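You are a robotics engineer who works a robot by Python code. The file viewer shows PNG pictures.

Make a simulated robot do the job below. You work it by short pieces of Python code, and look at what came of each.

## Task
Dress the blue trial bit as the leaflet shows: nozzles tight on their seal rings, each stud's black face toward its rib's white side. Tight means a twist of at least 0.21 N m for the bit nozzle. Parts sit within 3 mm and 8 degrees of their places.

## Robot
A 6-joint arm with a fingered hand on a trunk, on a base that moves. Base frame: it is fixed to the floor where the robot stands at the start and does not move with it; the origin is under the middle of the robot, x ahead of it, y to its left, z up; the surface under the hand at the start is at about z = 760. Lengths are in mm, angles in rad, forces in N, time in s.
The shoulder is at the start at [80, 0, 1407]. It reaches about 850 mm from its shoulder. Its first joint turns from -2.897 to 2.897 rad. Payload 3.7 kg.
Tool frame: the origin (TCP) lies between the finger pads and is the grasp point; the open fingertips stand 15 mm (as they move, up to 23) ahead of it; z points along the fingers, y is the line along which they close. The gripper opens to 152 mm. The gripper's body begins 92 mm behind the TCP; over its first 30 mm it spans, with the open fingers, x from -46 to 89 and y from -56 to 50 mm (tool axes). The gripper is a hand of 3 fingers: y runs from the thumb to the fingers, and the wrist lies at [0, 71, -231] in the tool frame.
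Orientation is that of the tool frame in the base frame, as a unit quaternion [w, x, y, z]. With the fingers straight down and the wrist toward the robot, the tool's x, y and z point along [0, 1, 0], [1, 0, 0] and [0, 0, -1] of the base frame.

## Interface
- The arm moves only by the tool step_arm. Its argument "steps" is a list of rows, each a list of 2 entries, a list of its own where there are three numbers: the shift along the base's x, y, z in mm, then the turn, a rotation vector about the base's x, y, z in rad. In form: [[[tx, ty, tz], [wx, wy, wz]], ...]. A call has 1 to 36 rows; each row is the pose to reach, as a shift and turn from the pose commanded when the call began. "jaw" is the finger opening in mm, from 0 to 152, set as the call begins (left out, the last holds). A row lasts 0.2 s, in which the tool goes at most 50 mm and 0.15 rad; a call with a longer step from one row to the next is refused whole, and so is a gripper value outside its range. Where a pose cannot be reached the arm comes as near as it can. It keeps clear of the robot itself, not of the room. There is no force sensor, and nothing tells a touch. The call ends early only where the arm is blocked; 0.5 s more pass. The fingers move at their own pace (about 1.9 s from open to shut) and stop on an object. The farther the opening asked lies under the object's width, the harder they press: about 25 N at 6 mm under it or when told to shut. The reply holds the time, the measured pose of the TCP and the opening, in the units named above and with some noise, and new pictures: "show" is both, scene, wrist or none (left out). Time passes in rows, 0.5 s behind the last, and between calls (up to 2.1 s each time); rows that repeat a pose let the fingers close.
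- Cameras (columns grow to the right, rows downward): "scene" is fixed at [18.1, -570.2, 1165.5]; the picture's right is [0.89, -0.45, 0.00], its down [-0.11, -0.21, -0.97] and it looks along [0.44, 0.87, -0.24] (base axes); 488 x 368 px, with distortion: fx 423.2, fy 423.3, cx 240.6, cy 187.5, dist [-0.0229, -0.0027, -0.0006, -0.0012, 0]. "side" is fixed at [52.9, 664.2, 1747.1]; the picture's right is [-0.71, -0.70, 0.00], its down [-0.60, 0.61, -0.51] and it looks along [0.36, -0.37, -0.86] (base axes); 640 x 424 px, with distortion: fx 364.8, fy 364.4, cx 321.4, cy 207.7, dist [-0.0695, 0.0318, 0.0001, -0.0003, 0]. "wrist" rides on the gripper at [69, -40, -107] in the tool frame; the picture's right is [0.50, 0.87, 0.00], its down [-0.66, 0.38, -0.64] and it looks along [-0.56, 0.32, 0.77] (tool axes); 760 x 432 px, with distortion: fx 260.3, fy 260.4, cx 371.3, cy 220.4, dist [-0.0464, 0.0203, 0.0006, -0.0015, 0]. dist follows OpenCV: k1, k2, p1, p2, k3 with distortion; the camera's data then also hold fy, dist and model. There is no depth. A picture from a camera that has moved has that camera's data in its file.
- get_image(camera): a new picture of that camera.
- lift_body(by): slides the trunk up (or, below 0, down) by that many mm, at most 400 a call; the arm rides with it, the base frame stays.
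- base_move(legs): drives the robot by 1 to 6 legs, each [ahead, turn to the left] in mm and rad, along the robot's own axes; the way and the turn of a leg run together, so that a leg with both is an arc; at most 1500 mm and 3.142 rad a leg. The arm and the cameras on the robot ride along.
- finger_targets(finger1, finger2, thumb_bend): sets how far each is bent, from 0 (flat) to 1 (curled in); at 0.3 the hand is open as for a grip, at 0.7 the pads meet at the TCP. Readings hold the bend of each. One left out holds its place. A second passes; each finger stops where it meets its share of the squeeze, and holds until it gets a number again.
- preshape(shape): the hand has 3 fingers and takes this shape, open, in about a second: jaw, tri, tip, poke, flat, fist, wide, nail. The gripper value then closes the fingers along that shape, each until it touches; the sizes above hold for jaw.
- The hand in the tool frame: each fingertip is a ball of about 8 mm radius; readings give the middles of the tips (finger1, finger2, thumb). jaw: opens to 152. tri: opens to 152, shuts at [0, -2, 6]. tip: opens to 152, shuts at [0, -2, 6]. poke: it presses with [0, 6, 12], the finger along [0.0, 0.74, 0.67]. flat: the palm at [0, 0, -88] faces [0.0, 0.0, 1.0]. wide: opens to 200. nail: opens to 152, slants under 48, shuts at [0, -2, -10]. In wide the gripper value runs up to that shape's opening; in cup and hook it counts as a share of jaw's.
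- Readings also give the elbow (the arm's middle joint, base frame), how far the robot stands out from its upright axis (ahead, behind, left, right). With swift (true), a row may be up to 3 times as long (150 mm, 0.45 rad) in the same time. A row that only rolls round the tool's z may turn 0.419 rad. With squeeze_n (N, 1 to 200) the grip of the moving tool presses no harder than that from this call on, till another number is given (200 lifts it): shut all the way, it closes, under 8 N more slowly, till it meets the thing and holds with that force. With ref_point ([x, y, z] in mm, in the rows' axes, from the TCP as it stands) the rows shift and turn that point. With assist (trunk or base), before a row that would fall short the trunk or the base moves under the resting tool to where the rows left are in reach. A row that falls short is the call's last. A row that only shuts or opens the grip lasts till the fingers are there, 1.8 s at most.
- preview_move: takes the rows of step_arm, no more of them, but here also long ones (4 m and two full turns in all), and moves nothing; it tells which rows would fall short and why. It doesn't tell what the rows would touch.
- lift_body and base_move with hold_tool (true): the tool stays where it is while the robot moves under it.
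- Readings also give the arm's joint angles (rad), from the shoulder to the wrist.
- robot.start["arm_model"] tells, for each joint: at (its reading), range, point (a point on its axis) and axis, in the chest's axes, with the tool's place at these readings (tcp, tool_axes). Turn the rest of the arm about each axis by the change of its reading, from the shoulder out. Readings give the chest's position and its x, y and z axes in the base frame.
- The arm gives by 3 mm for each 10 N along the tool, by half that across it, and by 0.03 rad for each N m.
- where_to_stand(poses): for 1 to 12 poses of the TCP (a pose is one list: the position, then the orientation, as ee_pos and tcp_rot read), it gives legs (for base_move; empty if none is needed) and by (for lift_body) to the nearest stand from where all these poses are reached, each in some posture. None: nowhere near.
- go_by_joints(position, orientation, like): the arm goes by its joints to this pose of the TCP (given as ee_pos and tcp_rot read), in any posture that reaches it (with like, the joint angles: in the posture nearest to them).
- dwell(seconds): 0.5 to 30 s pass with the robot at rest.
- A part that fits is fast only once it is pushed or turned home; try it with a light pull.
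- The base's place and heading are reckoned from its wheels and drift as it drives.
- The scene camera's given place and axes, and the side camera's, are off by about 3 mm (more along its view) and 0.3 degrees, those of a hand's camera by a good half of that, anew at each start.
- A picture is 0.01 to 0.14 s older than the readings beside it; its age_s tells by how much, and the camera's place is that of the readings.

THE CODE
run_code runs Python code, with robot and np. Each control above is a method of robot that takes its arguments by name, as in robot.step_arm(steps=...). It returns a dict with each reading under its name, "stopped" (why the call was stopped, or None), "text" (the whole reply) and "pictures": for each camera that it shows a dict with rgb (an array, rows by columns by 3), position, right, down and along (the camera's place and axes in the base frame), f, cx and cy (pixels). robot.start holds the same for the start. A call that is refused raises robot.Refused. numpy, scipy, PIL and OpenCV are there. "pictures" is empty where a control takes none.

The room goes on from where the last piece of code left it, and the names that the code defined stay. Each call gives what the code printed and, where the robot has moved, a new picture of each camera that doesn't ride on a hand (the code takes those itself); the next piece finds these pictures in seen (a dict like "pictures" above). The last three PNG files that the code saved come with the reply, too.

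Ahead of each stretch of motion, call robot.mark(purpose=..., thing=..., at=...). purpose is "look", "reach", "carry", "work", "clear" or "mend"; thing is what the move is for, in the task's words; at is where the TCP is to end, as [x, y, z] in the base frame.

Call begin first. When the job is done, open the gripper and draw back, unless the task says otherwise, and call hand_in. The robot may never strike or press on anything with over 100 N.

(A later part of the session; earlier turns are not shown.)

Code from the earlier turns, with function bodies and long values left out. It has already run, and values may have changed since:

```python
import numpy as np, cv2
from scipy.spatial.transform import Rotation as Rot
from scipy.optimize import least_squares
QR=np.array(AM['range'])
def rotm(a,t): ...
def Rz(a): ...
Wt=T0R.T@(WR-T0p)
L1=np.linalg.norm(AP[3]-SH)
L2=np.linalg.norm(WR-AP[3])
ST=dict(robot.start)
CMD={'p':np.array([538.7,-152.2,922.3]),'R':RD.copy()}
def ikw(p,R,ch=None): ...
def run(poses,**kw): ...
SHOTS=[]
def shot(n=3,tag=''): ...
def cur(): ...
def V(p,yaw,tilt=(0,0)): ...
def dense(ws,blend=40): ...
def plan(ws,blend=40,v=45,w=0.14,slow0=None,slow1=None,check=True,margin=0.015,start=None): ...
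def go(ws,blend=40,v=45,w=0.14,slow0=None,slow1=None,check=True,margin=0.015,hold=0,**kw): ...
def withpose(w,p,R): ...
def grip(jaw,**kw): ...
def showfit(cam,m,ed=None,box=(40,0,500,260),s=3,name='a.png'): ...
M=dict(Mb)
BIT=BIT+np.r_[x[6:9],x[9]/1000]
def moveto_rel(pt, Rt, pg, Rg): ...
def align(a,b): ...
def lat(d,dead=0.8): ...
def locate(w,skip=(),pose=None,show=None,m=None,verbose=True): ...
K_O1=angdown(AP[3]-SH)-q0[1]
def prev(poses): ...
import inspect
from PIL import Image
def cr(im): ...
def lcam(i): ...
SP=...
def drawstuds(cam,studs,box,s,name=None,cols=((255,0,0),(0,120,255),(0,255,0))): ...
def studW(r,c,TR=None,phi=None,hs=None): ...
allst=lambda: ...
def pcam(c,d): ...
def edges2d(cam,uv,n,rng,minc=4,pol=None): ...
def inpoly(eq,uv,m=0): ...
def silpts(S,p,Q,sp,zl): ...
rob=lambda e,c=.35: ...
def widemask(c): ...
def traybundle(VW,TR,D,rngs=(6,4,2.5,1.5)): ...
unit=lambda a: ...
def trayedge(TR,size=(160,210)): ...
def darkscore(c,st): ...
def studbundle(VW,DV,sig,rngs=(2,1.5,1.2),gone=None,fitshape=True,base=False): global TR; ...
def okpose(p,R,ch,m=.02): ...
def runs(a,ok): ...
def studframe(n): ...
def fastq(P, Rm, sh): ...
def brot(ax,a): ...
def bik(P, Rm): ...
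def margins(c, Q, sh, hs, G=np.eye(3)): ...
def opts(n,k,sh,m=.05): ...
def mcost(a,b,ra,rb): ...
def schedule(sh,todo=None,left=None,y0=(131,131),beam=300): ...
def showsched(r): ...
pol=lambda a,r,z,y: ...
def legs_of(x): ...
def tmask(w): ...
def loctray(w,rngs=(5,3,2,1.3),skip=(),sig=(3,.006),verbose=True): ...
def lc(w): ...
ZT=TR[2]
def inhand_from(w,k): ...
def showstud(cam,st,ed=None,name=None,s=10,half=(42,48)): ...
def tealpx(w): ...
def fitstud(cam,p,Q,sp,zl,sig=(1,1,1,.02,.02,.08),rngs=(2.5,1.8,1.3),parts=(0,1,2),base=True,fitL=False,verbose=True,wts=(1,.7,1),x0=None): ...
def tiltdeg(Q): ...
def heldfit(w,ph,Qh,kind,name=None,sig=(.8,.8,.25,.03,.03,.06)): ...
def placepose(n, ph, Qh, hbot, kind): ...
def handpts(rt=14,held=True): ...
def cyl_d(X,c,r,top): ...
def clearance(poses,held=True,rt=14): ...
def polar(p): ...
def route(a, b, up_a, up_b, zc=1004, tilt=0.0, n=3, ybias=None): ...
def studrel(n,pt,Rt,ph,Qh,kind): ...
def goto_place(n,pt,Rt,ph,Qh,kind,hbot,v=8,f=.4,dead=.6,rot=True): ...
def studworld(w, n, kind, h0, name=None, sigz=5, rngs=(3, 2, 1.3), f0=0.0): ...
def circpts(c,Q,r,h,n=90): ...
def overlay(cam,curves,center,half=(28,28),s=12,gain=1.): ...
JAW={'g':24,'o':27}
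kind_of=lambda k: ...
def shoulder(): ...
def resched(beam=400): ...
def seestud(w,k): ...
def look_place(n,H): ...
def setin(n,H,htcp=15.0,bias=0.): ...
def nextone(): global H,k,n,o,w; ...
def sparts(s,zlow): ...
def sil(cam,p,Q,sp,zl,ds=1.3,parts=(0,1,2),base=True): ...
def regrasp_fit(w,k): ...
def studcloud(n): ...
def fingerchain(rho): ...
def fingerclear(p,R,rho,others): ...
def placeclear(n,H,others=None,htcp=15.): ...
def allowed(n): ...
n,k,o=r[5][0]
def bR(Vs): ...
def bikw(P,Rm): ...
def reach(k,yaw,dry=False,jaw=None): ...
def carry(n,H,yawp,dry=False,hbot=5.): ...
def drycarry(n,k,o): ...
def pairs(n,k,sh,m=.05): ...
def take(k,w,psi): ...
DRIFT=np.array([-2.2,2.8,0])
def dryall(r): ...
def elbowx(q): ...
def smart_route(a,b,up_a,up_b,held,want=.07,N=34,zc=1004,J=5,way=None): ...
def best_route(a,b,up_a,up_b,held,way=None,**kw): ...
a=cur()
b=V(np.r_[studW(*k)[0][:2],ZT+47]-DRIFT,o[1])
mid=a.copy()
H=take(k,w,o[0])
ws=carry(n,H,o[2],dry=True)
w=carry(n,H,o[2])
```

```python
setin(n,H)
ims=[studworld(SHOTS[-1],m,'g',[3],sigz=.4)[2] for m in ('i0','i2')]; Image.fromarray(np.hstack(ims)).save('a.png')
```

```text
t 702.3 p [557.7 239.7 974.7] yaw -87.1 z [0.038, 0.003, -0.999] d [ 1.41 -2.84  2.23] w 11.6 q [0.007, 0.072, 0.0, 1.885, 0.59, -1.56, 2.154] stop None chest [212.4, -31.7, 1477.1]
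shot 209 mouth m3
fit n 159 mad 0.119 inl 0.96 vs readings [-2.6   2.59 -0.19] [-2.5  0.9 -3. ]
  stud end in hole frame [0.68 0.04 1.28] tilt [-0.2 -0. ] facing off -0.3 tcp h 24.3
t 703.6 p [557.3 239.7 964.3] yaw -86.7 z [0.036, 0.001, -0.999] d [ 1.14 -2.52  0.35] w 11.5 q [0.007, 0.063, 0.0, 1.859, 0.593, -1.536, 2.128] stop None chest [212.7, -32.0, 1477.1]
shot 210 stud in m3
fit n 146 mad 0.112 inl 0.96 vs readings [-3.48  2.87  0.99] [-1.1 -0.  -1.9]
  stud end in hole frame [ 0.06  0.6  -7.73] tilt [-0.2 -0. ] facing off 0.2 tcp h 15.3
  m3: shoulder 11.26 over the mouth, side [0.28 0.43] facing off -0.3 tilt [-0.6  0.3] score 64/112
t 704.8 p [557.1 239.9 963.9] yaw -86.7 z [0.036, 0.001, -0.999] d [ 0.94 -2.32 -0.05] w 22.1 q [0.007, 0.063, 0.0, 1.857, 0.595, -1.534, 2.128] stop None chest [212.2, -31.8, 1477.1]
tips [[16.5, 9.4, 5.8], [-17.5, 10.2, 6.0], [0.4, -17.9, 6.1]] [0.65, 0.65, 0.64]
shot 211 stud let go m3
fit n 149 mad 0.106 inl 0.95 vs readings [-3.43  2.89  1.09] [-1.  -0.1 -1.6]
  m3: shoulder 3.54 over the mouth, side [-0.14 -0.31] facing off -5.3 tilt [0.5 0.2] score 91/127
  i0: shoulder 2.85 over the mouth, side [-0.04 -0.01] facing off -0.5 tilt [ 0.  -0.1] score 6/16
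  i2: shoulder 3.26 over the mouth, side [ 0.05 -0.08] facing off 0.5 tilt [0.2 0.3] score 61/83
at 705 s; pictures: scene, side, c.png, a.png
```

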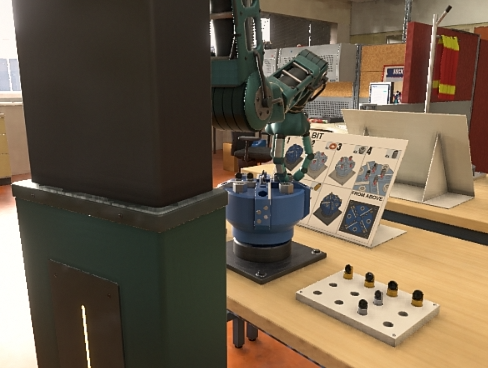

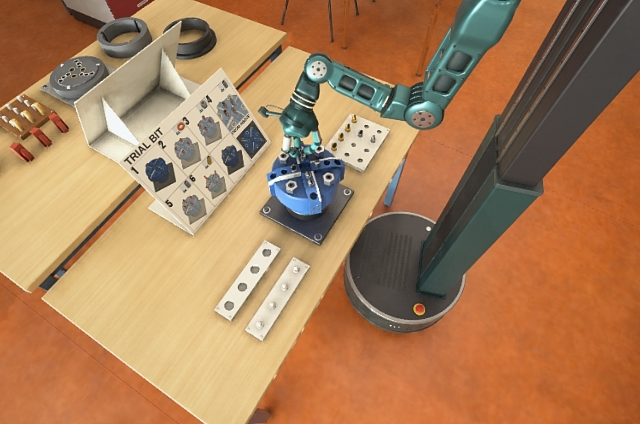

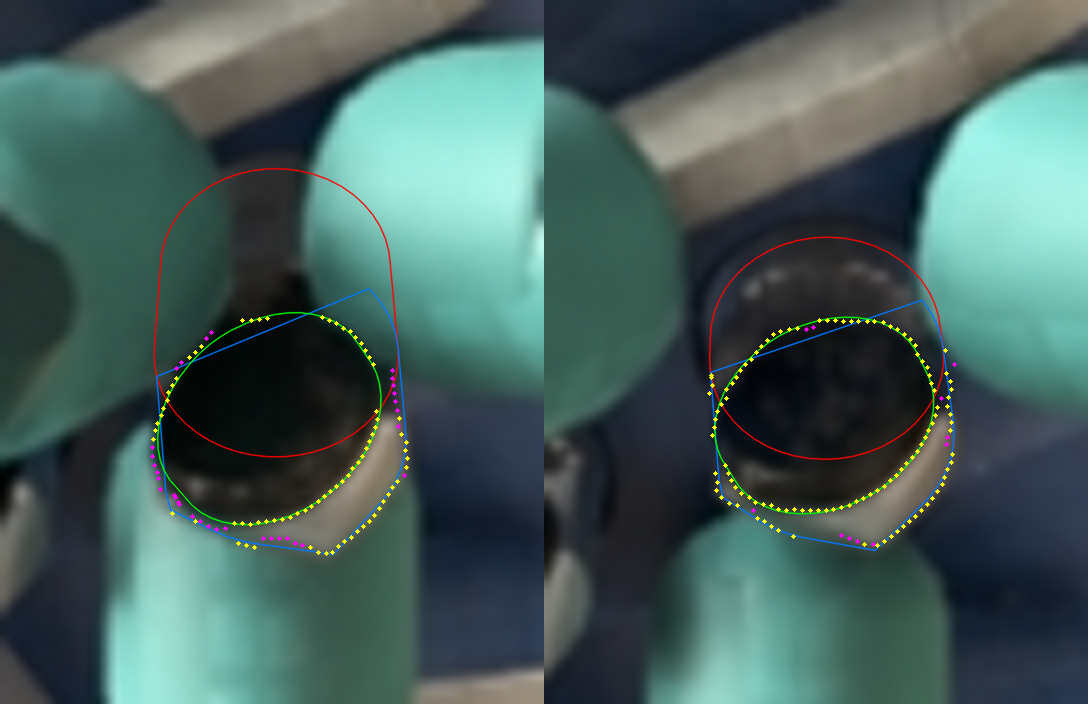

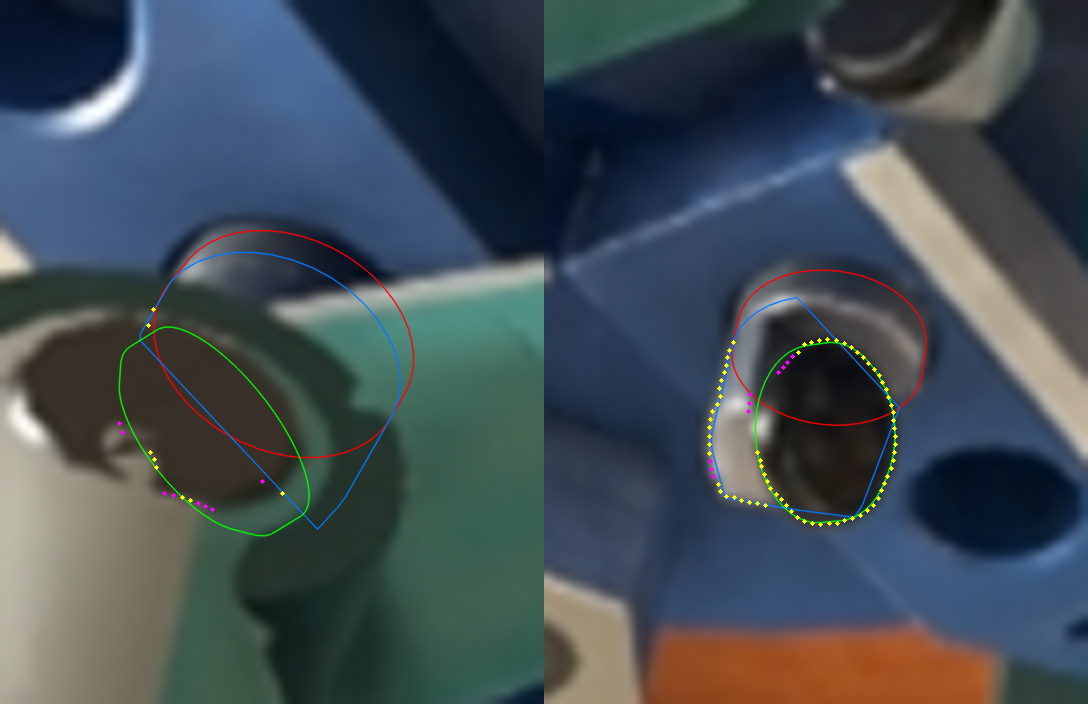

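```python
def facing(w,n,sig=(.8,.8,.4,.008,.008,.15),f0=0,show=False,wts=(1,1,1)):
    kind='o' if n[0]=='o' else 'g'; cam=withpose(w,*w['loc']); c,Q=studframe(n)
    st,ed=fitstud(cam,c+Q[:,2]*3.2,Q@Rz(np.radians(f0)),SP[kind],-3.2,sig=sig,base=False,parts=(1,2),rngs=(2.2,1.6,1.2),verbose=False,wts=wts)
    rel=Q.T@(st[0]-c); rv=np.degrees(Rot.from_matrix(Q.T@st[1]).as_rotvec()); return rv[2],rel,float(np.exp(-(ed[1]/.5)**2).sum()),len(ed[1]),(showstud(cam,st,ed,s=12,half=(26,36)) if show else None)
w=SHOTS[211]
for f0 in (-8,-4,0,3): print(f0,facing(w,'m3',f0=f0)[:4])
for i,nn in ((198,'i3'),(184,'i2'),(191,'i0'),(178,'i1'),(204,'m1')): print(nn,facing(SHOTS[i],nn)[:4])
Image.fromarray(np.hstack([facing(w,'m3',show=True)[4],overlay(withpose(w,*w['loc']),[],studframe('m3')[0]+[0,0,3.2],half=(26,36),s=12,gain=2)])).save('a.png')
```

```text
-8 (np.float64(-5.543553380432971), array([-0.3 , -0.36,  3.3 ]), 89.92988243432596, 127)
-4 (np.float64(-5.490974942811369), array([-0.29, -0.36,  3.31]), 90.41539489029792, 127)
0 (np.float64(-5.219669216576677), array([-0.29, -0.36,  3.3 ]), 90.68232982336356, 127)
3 (np.float64(-5.1811278947799275), array([-0.29, -0.37,  3.3 ]), 90.29645425814006, 127)
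i3 (np.float64(3.4069306232691434), array([-0.02, -0.35,  3.2 ]), 101.15974416446366, 137)
i2 (np.float64(1.8064089581607778), array([0.19, 0.22, 3.66]), 102.71690951767515, 137)
i0 (np.float64(3.020598044538037), array([0.24, 0.13, 3.21]), 48.68604163754769, 74)
i1 (np.float64(1.7176584360502378), array([-0.21,  0.17,  3.48]), 86.5503023628671, 113)
m1 (np.float64(1.44470406400991), array([0.38, 0.32, 3.29]), 60.08284875965146, 76)
at 705 s; pictures: a.png
```

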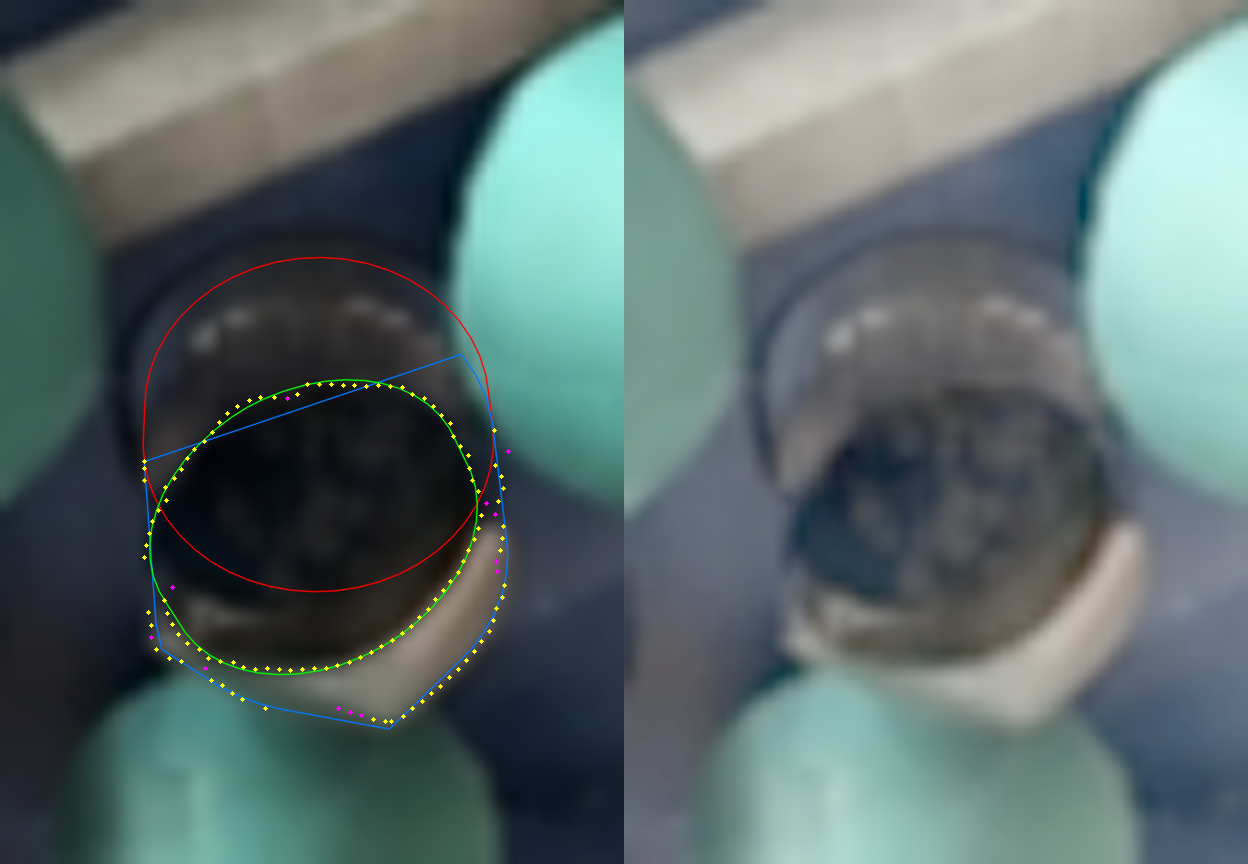

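```python
def nudge(n,deg):
    kind='o' if n[0]=='o' else 'g'; c,Q=studframe(n)
    robot.mark(purpose='mend',thing=('gold' if kind=='o' else 'grey')+' stud',at=[float(x) for x in CMD['p'].round()])
    f0=facing(SHOTS[-1],n)[0]; grip(0,squeeze_n=4)
    w=shot(3,'head gripped '+n); pt,Rt=locate(w,skip=(n,)); f1,rel,sc,nn,im1=facing(w,n,show=True,f0=f0); print('  gripped: facing %.1f'%f1,rel,round(sc),nn)
    piv=CMD['p']+(c+Q[:,2]*9-pt); poses=[]
    for s in (.5,1):
        T=rotm(Q[:,2],np.radians(deg)*s); poses.append((piv+T@(CMD['p']-piv),T@CMD['R']))
    run(poses); cur(); grip(JAW[kind])
    w=shot(3,'nudged '+n); pt,Rt=locate(w,skip=(n,)); f2,rel,sc,nn,im2=facing(w,n,show=True); print('  let go: facing %.1f'%f2,rel,round(sc),nn)
    Image.fromarray(np.hstack([im1,im2])).save('a.png'); return f2
nudge('m3',6)
```

```text
t 706.3 p [556.9 240.2 964.3] yaw -86.7 z [0.034, 0.003, -0.999] d [ 0.74 -2.02  0.35] w 8.8 q [0.007, 0.065, 0.0, 1.855, 0.593, -1.536, 2.129] stop None chest [212.4, -31.2, 1476.9]
tips [[11.9, 7.1, 5.7], [-14.6, 8.3, 6.3], [0.0, -10.3, 5.6]] [0.67, 0.66, 0.68]
shot 212 head gripped m3
fit n 143 mad 0.112 inl 0.95 vs readings [-3.44  2.81  1.01] [-1.7  0.3 -1.7]
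  gripped: facing 4.7 [0.08 0.43 3.11] 48 85
t 708.7 p [556.5 241.2 965.2] yaw -80.6 z [0.036, 0.005, -0.999] d [ 0.5  -0.93  1.25] w 25.9 q [0.017, 0.082, 0.0, 1.834, 0.635, -1.595, 2.037] stop None chest [212.6, -31.0, 1476.9]
tips [[17.4, 9.9, 5.4], [-19.7, 12.4, 6.0], [0.0, -19.9, 6.2]] [0.64, 0.62, 0.63]
shot 213 nudged m3
fit n 167 mad 0.106 inl 0.92 vs readings [-3.79  1.92  0.42] [-0.8  0.2 -2. ]
  let go: facing 6.7 [ 0.21 -0.31  3.39] 92 129
at 709 s; pictures: scene, side, a.png
```

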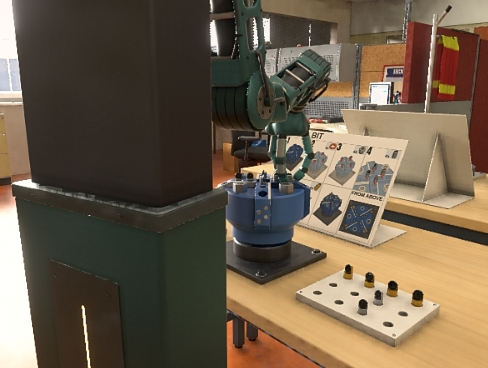

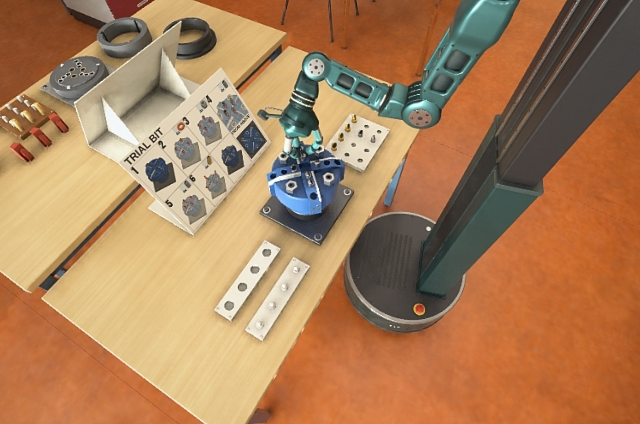

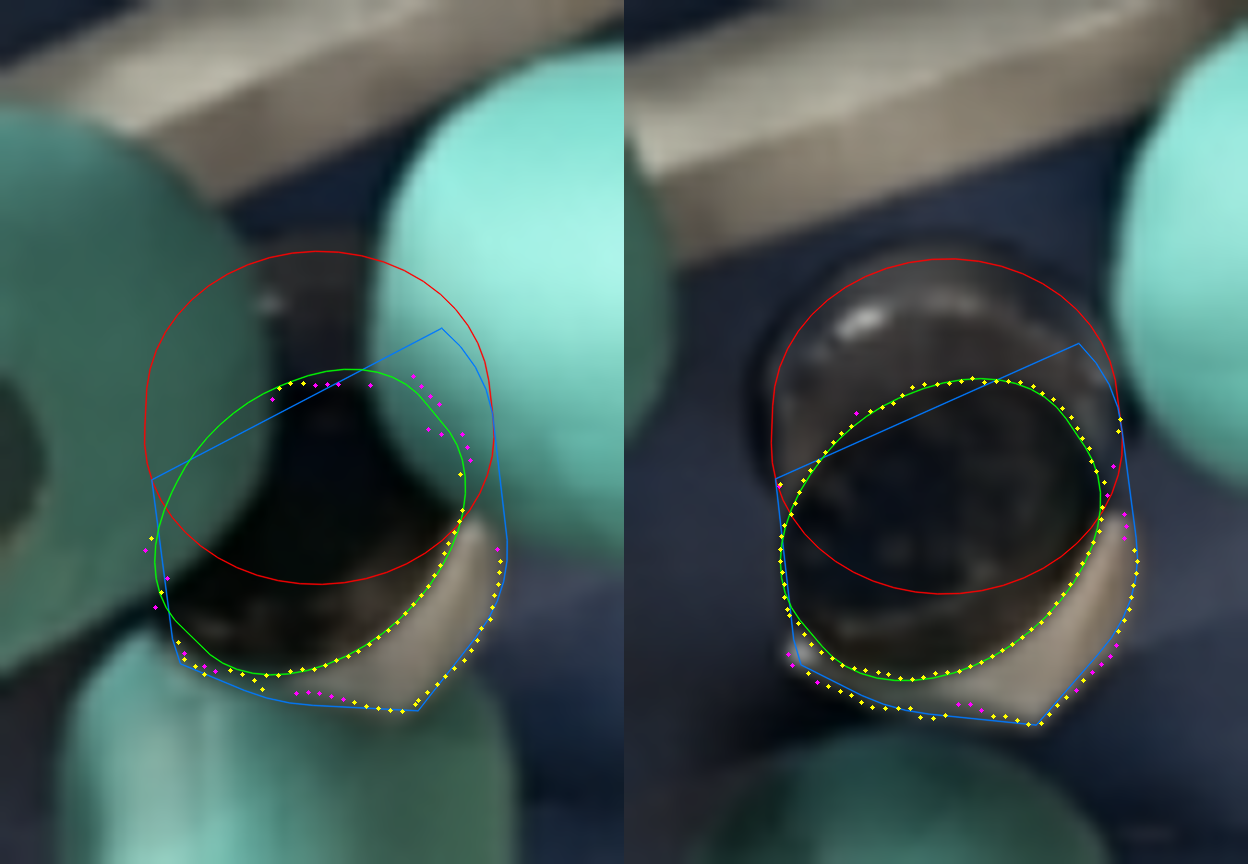

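```python
def nudge(n,target=1.,corr=-4.):
    kind='o' if n[0]=='o' else 'g'; c,Q=studframe(n)
    robot.mark(purpose='mend',thing=('gold' if kind=='o' else 'grey')+' stud',at=[float(x) for x in CMD['p'].round()])
    f0=facing(SHOTS[-1],n)[0]; grip(0,squeeze_n=4)
    w=shot(3,'head gripped '+n); pt,Rt=locate(w,skip=(n,)); f1,rel,sc,nn,im1=facing(w,n,show=True,f0=f0+4); print('  gripped: facing %.1f'%f1,rel,round(sc),nn)
    deg=float(np.clip(target-(f1+corr),-16,16)); print('  turn',deg)
    piv=CMD['p']+(c+Q[:,2]*9-pt); poses=[]
    for s in (.33,.67,1):
        T=rotm(Q[:,2],np.radians(deg)*s); poses.append((piv+T@(CMD['p']-piv),T@CMD['R']))
    run(poses); cur()
    w=shot(3,'head turned '+n); pt,Rt=locate(w,skip=(n,)); f3,rel,sc,nn,im3=facing(w,n,show=True,f0=f1+deg); print('  turned: facing %.1f'%f3,rel,round(sc),nn)
    grip(JAW[kind])
    w=shot(3,'nudged '+n); pt,Rt=locate(w,skip=(n,)); f2,rel,sc,nn,im2=facing(w,n,show=True); print('  let go: facing %.1f'%f2,rel,round(sc),nn)
    Image.fromarray(np.hstack([im1,im3,im2])).save('a.png'); return f2
nudge('m3')
```

```text
t 710.3 p [557.7 242.  964.1] yaw -80.7 z [0.036, 0.007, -0.999] d [ 1.7  -0.13  0.15] w 11.0 q [0.019, 0.082, 0.0, 1.833, 0.635, -1.593, 2.035] stop None chest [213.5, -31.4, 1477.5]
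tips [[11.7, 5.8, 6.1], [-17.3, 10.7, 5.5], [0.3, -8.1, 4.7]] [0.68, 0.64, 0.69]
shot 214 head gripped m3
fit n 161 mad 0.103 inl 0.91 vs readings [-3.36  2.34  0.67] [-1.6  0.8 -0.7]
  gripped: facing 10.5 [-0.89  0.56  3.26] 46 85
  turn -5.518145897450202
shot 215 head turned m3
fit n 148 mad 0.100 inl 0.95 vs readings [-3.03  1.87  0.36] [ 0.1 -0.8 -0.3]
  turned: facing 10.1 [-0.76  0.5   3.3 ] 45 79
t 712.6 p [555.9 239.4 965. ] yaw -86.2 z [0.032, 0.005, -0.999] d [-0.27 -2.67  1.05] w 26.1 q [0.01, 0.065, 0.0, 1.855, 0.602, -1.539, 2.121] stop None chest [213.0, -30.0, 1477.0]
tips [[17.2, 9.6, 6.0], [-19.3, 11.3, 6.4], [0.0, -20.0, 5.9]] [0.64, 0.63, 0.63]
shot 216 nudged m3
fit n 155 mad 0.114 inl 0.94 vs readings [-2.72  2.4   0.18] [-0.6 -0.4 -1.7]
  let go: facing 6.7 [ 0.15 -0.4   3.32] 97 129
at 713 s; pictures: scene, side, a.png
```

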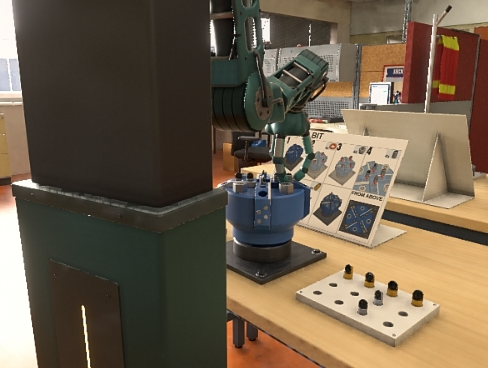

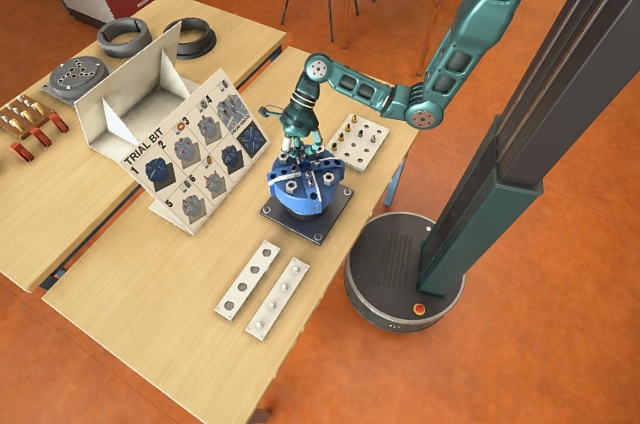

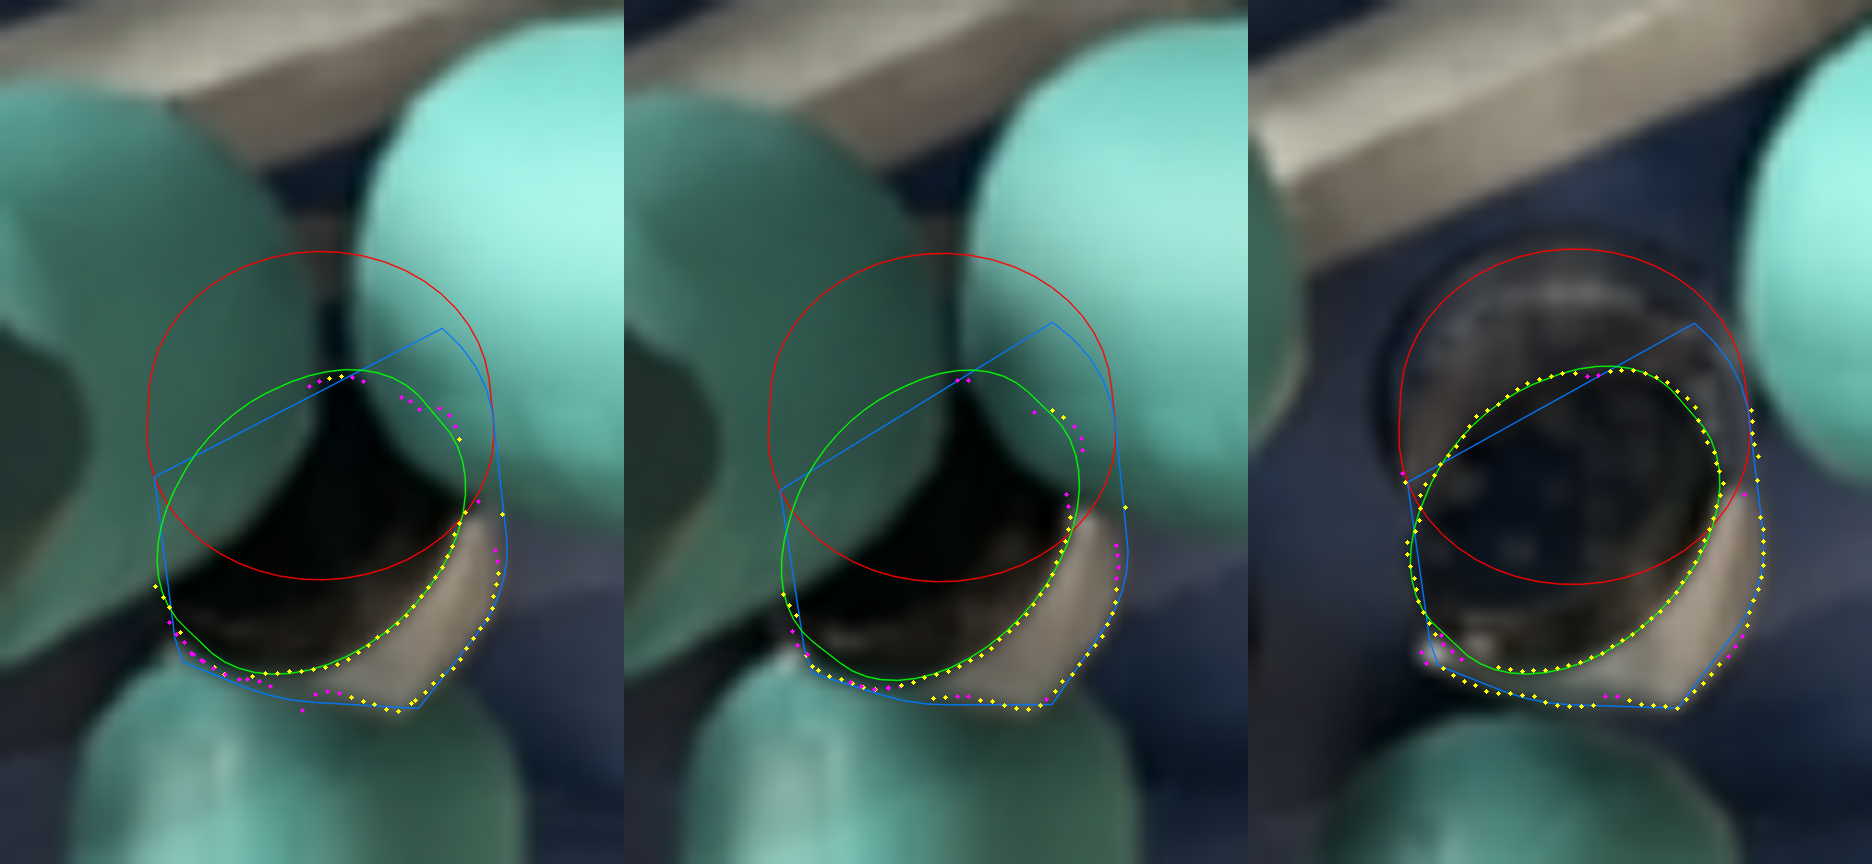

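```python
w=SHOTS[-1]; pt,Rt=w['loc']; c_,Q_=studframe('m3'); print(Q_.T@(pt-c_))
Rg=align(Rt[:,2],-Q_[:,2])@Rt; e=moveto_rel(pt,Rt,pt+lat(c_+Q_@[0,0,16.8]-pt,.4),Rg); go([e],v=5)
grip(0,squeeze_n=8)
w=shot(3,'head gripped m3'); pt,Rt=locate(w,skip=('m3',)); print(Q_.T@(pt-c_)); f1,rel,sc,nn,im1=facing(w,'m3',show=True,f0=10); print(f1,rel,sc,nn); Image.fromarray(im1).save('a.png')
```

```text
[ 0.64  1.79 15.37]
t 713.4 p [556.3 237.9 967.4] yaw -86.1 z [0.0, 0.0, -1.0] d [-0.83 -3.02  2.03] w 24.9 q [0.028, 0.087, 0.0, 1.836, 0.621, -1.576, 2.131] stop None chest [213.1, -30.1, 1477.0]
t 715.1 p [556.4 237.8 967.3] yaw -86.1 z [0.002, 0.0, -1.0] d [-0.73 -3.12  1.93] w 9.4 q [0.026, 0.087, 0.0, 1.836, 0.621, -1.576, 2.131] stop None chest [213.2, -30.1, 1477.0]
tips [[10.9, 6.0, 5.2], [-13.0, 8.2, 5.7], [-0.6, -9.0, 5.0]] [0.68, 0.66, 0.68]
shot 217 head gripped m3
fit n 155 mad 0.111 inl 0.95 vs readings [-2.34  2.77  0.36] [-0.7  0.5 -2.3]
[-0.39 -0.32 17.33]
13.96944605368885 [0.08 0.49 3.23] 37.57162327089376 64
at 715 s; pictures: scene, side, a.png
```

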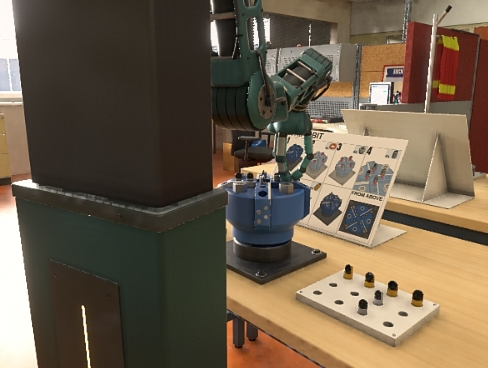

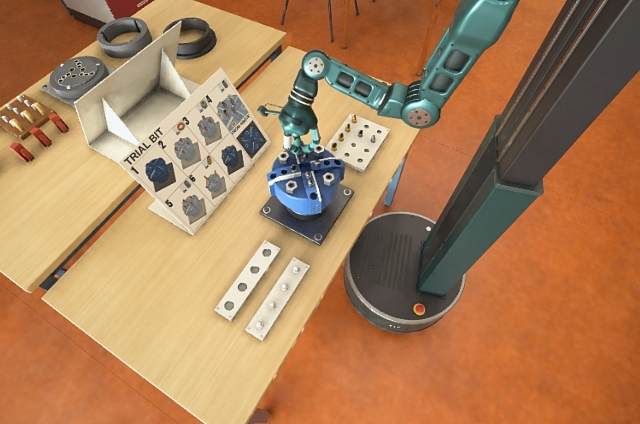

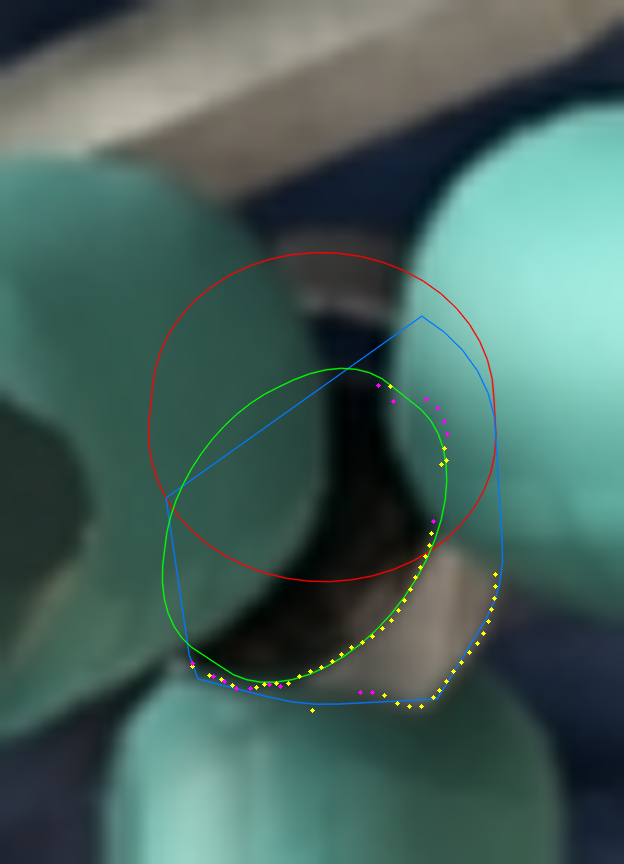

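```python
def spin(n,pt,deg):
    c,Q=studframe(n); piv=CMD['p']+(c+Q[:,2]*9-pt); poses=[]
    for s in (.3,.7,1):
        T=rotm(Q[:,2],np.radians(deg)*s); poses.append((piv+T@(CMD['p']-piv),T@CMD['R']))
    run(poses); cur()
spin('m3',pt,-10)
w=shot(3,'head turned m3'); pt,Rt=locate(w,skip=('m3',)); f3,rel,sc,nn,im3=facing(w,'m3',show=True,f0=4); print('turned',f3,rel,sc,nn)
if abs(f3-4.5)<3.5:
    grip(JAW['g']); w=shot(3,'nudged m3'); pt,Rt=locate(w,skip=('m3',)); f2,rel,sc,nn,im2=facing(w,'m3',show=True); print('let go',f2,rel,sc,nn); im3=np.hstack([im3,im2])
Image.fromarray(im3).save('a.png')
```

```text
shot 218 head turned m3
fit n 139 mad 0.106 inl 0.96 vs readings [-2.67  2.81  0.43] [-0.3  0.1 -0.9]
turned 8.76752357977423 [0.44 0.18 3.17] 36.007014519777925 58
at 716 s; pictures: scene, side, a.png
```

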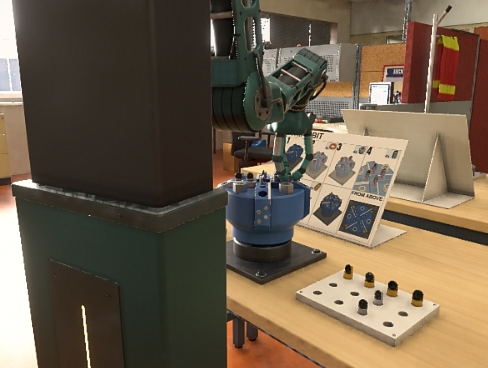

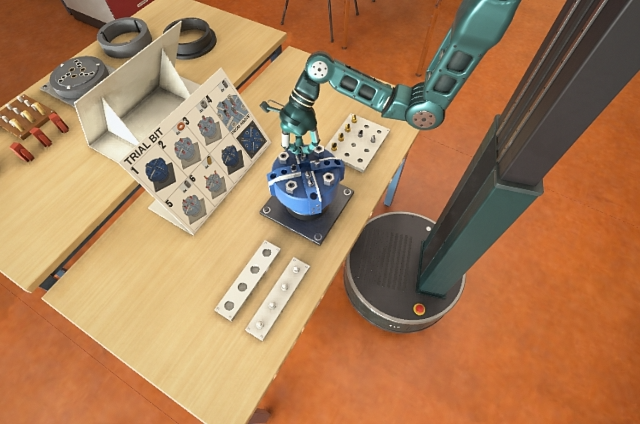

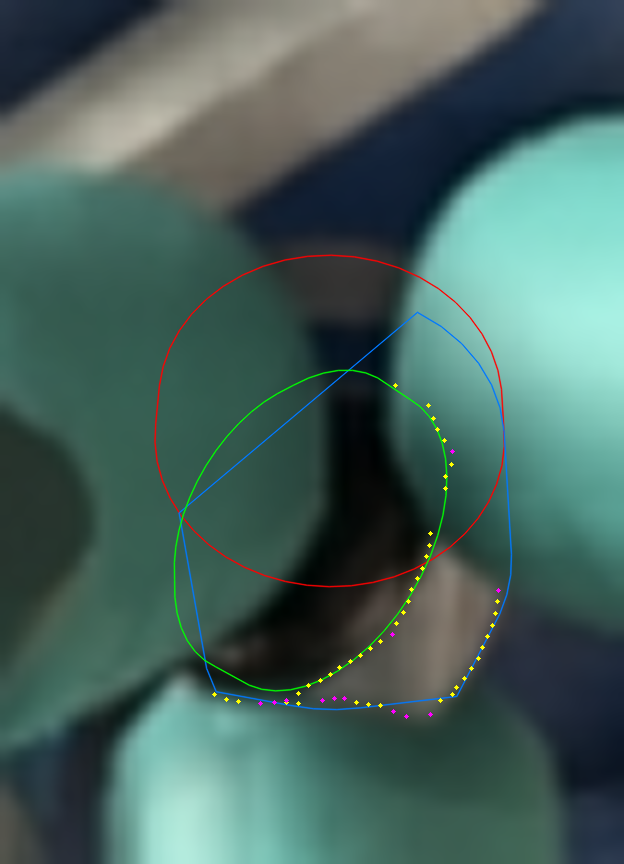

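```python
grip(JAW['g']); w=shot(3,'nudged m3'); pt,Rt=locate(w,skip=('m3',)); f2,rel,sc,nn,im2=facing(w,'m3',show=True); print('let go',f2,rel,sc,nn); Image.fromarray(im2).save('a.png')
```

```text
t 717.7 p [556.2 238.4 965. ] yaw -96.3 z [0.0, 0.002, -1.0] d [-0.84 -2.51 -0.37] w 23.3 q [0.005, 0.054, 0.0, 1.871, 0.546, -1.477, 2.286] stop None chest [213.0, -30.0, 1477.0]
tips [[17.3, 9.9, 5.1], [-16.6, 10.2, 6.4], [-0.5, -18.6, 5.8]] [0.64, 0.64, 0.64]
shot 219 nudged m3
fit n 133 mad 0.104 inl 0.97 vs readings [-3.95  2.94 -0.34] [-0.3  0.8 -1. ]
let go 5.469683077567985 [-0.38 -0.17  3.35] 79.46696467304746 105
at 718 s; pictures: scene, side, a.png
```

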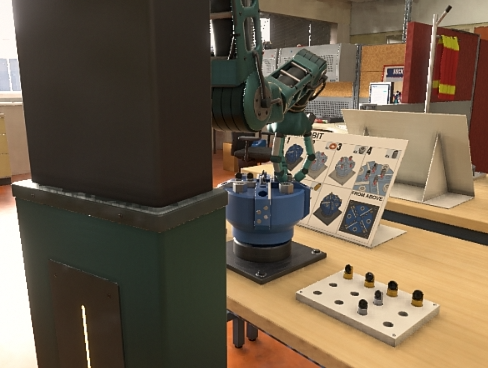

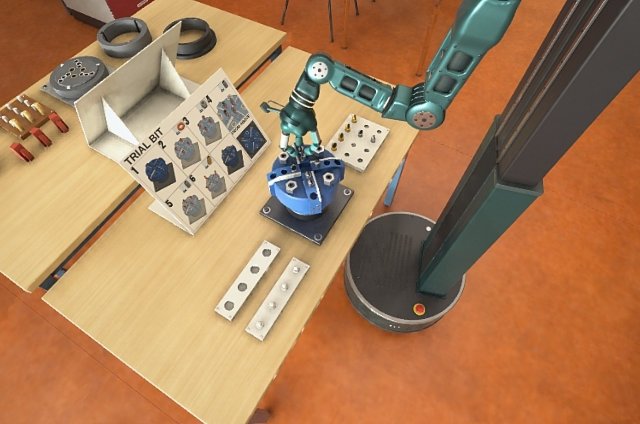

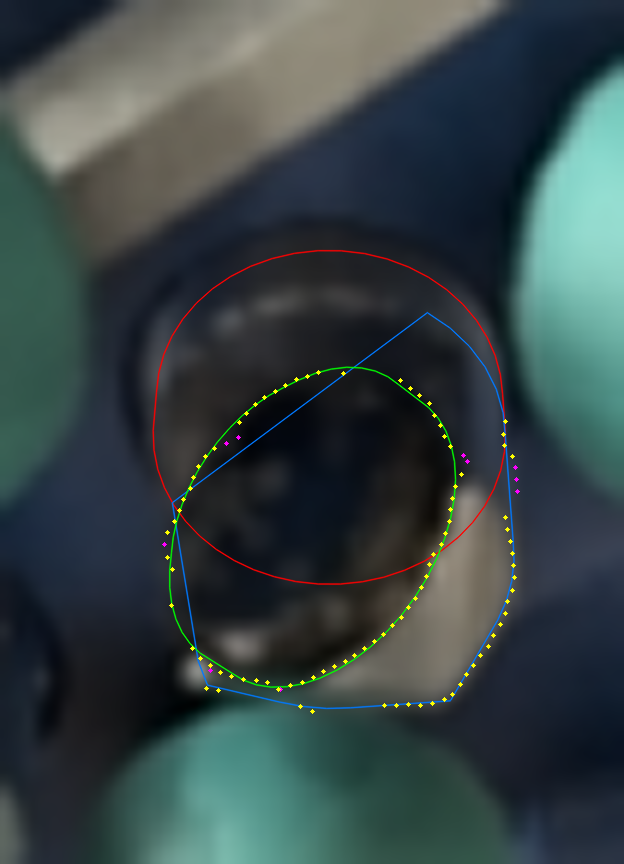

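```python
setin.__defaults__=(16.,0.); DRIFT=np.array([-3.,2.6,0]); ws=nextone()
```

```text
m0 (1, 2) psi 95 yaw -90 -> -116 rel -78 -> -166 margin 0.13
  route rows 14 max lean 0 deg q5 min -1.92 joint step 0.17 elbow 100 max x 568 
  bit [-5, 7, 24, 25, 31, 33, 47, 61, 82, 107, 126, 135, 136, 136] 
  tray [222, 231, 239, 222, 202, 183, 166, 147, 122, 90, 56, 29, 12, 3]
t 721.0 p [567.2 -54.8 823.3] yaw -90.5 z [-0.002, -0.004, -1.0] d [-0.42 -2.69  0.33] w 23.3 q [0.979, 0.091, 0.0, 1.281, 0.621, -1.682, 1.11] stop None chest [213.0, -30.2, 1477.0]
shot 220 over stud (1, 2)
tray fit n 368 mad 0.20 inl 0.73 vs readings [-4.25  1.16 -0.46] [-1.9  1.6 -3.2]
stud fit n [19 17 54] mad 0.11 shift [ 0.01 -0.04 -0.  ] turn deg [-0. -0. -0.] 
  facing 174.7
t 722.4 p [569.8 -51.4 793. ] yaw -90.5 z [-0.002, -0.004, -1.0] d [-0.52 -2.89  1.43] w 23.3 q [0.96, 0.138, 0.0, 1.091, 0.623, -1.555, 1.042] stop None chest [213.0, -30.1, 1477.0]
shot 221 at stud (1, 2)
tray fit n 439 mad 0.35 inl 0.63 vs readings [-4.52  1.98 -1.05] [-1.8  5.6 -4.1]
  tcp over tray [ 0.15  1.05 15.19]
stud fit n [28 17 61] mad 0.20 shift [-0.22 -0.25 -0.03] turn deg [ 0.   0.  -2.2] 
  facing 172.5
t 723.9 p [569.6 -51.3 792.9] yaw -90.5 z [-0.002, -0.004, -1.0] d [-0.72 -2.79  1.33] w 10.6 q [0.96, 0.138, 0.0, 1.091, 0.623, -1.555, 1.042] stop None chest [213.0, -30.1, 1477.0]
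tips [[12.4, 6.3, 6.2], [-13.7, 7.9, 5.7], [0.5, -12.8, 5.8]] [0.67, 0.67, 0.67]
shot 222 gripped (1, 2)
tray fit n 416 mad 0.35 inl 0.62 vs readings [-4.55  1.99 -1.08] [-1.9  5.9 -3.9]
stud fit n [ 0 18 60] mad 0.19 shift [ 0.21 -0.71 -0.01] turn deg [ 0.1  0.3 -0.4] 
  in hand [0.01 0.43 4.03] [-0.01  0.01 -1.  ]
  route rows 16 max lean 11 deg q5 min -1.86 joint step 0.21 elbow 97 max x 570 
  bit [140, 140, 139, 123, 102, 75, 53, 40, 27, 20, 13, 13, 13, 7, -6, -15] 
  tray [-10, -10, 8, 45, 83, 115, 140, 161, 184, 208, 234, 263, 285, 292, 285, 279]
every row is in reach {14: (6.0, 6.7), 17: (6.5, 6.9), 18.5: (6.8, 7.2), 20: (7.2, 7.5)}
at 724 s; pictures: scene, side, a.png
```

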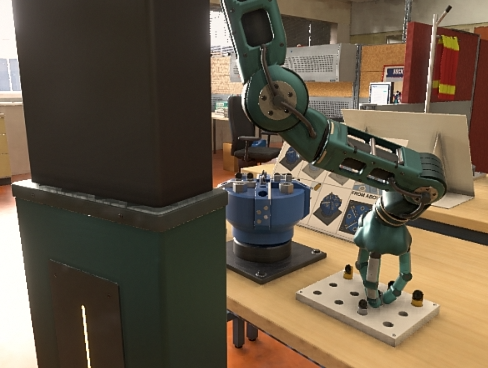

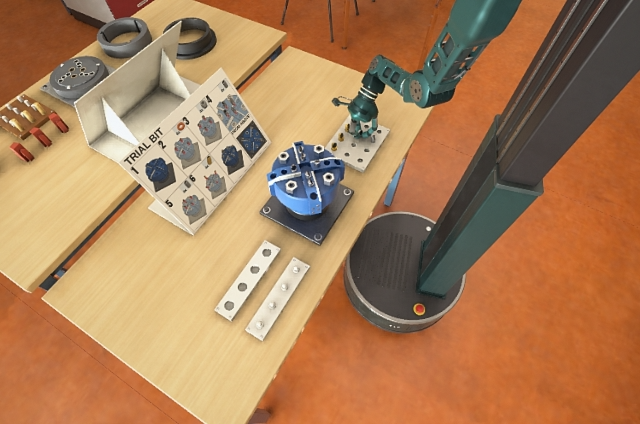

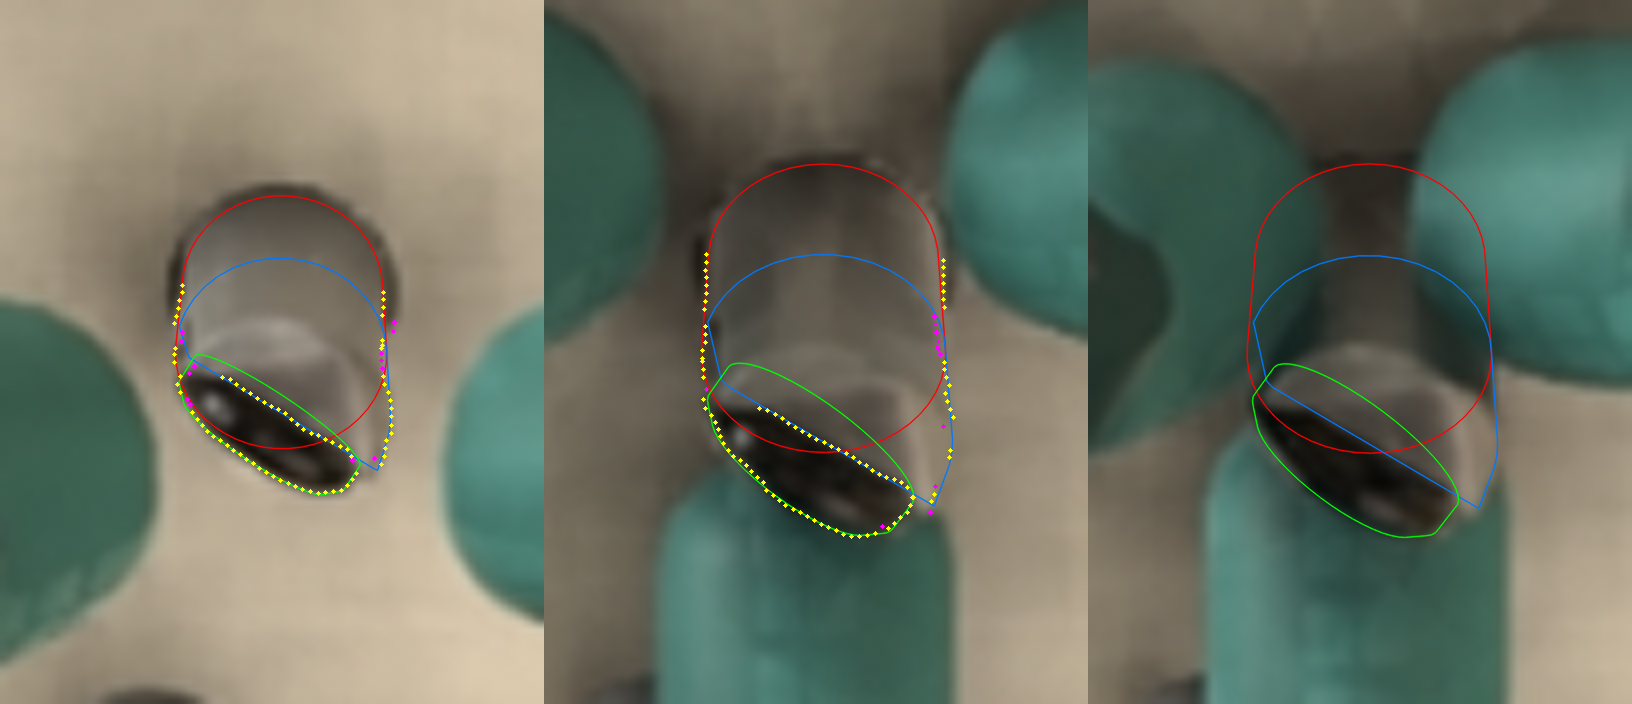

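```python
w=carry(n,H,o[2]); showfit(w['cb'],M,w['ed'],box=(0,0,760,300),s=2,name='a.png')
ims=[]
for m in ('m3','i3','i2','i1'):
    f,rel,sc,nn,im=facing(w,m,show=True); print(m,round(f,1),rel,round(sc),nn); ims.append(cv2.resize(im,None,fx=.66,fy=.66,interpolation=cv2.INTER_AREA))
Image.fromarray(np.hstack(ims)).save('c.png')
```

```text
route rows 16 max lean 11 deg q5 min -1.86 joint step 0.21 elbow 97 max x 570 
  bit [140, 140, 139, 123, 102, 75, 53, 40, 27, 20, 13, 13, 13, 7, -6, -15] 
  tray [-10, -10, 8, 45, 83, 115, 140, 161, 184, 208, 234, 263, 285, 292, 285, 279]
t 727.6 p [537.  318.7 980.6] yaw -113.6 z [-0.018, -0.0, -1.0] d [-0.63 -1.86  2.92] w 11.5 q [-0.272, 0.141, 0.0, 1.822, 0.241, -1.314, 2.815] stop None chest [213.1, -29.8, 1477.0]
shot 223 stud over m0
fit n 102 mad 0.090 inl 0.98 vs readings [-3.29  3.16 -0.16] [0.1 0.1 0.4]
stud fit n [19 15 62] mad 0.12 shift [-0.31  0.35  0.07] turn deg [-0.5  1.2 -0.2] 
  held: shoulder [0.27 0.82 3.96] bottom [ 0.93  0.59 22.65] axis [-0.04  0.01 -1.  ] psi 172.6
  stud end in hole frame [-0.05  0.63  7.83] tilt [-0.4  0.9] facing off -0.2 tcp h 30.5
m3 5.9 [-0.1  -0.14  3.6 ] 105 136
i3 -11.5 [ 0.23 -0.84  3.09] 27 42
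i2 2.4 [0.11 0.29 3.11] 5 8
i1 0.8 [-0.1   0.07  3.21] 45 55
at 728 s; pictures: scene, side, b.png, a.png, c.png
```

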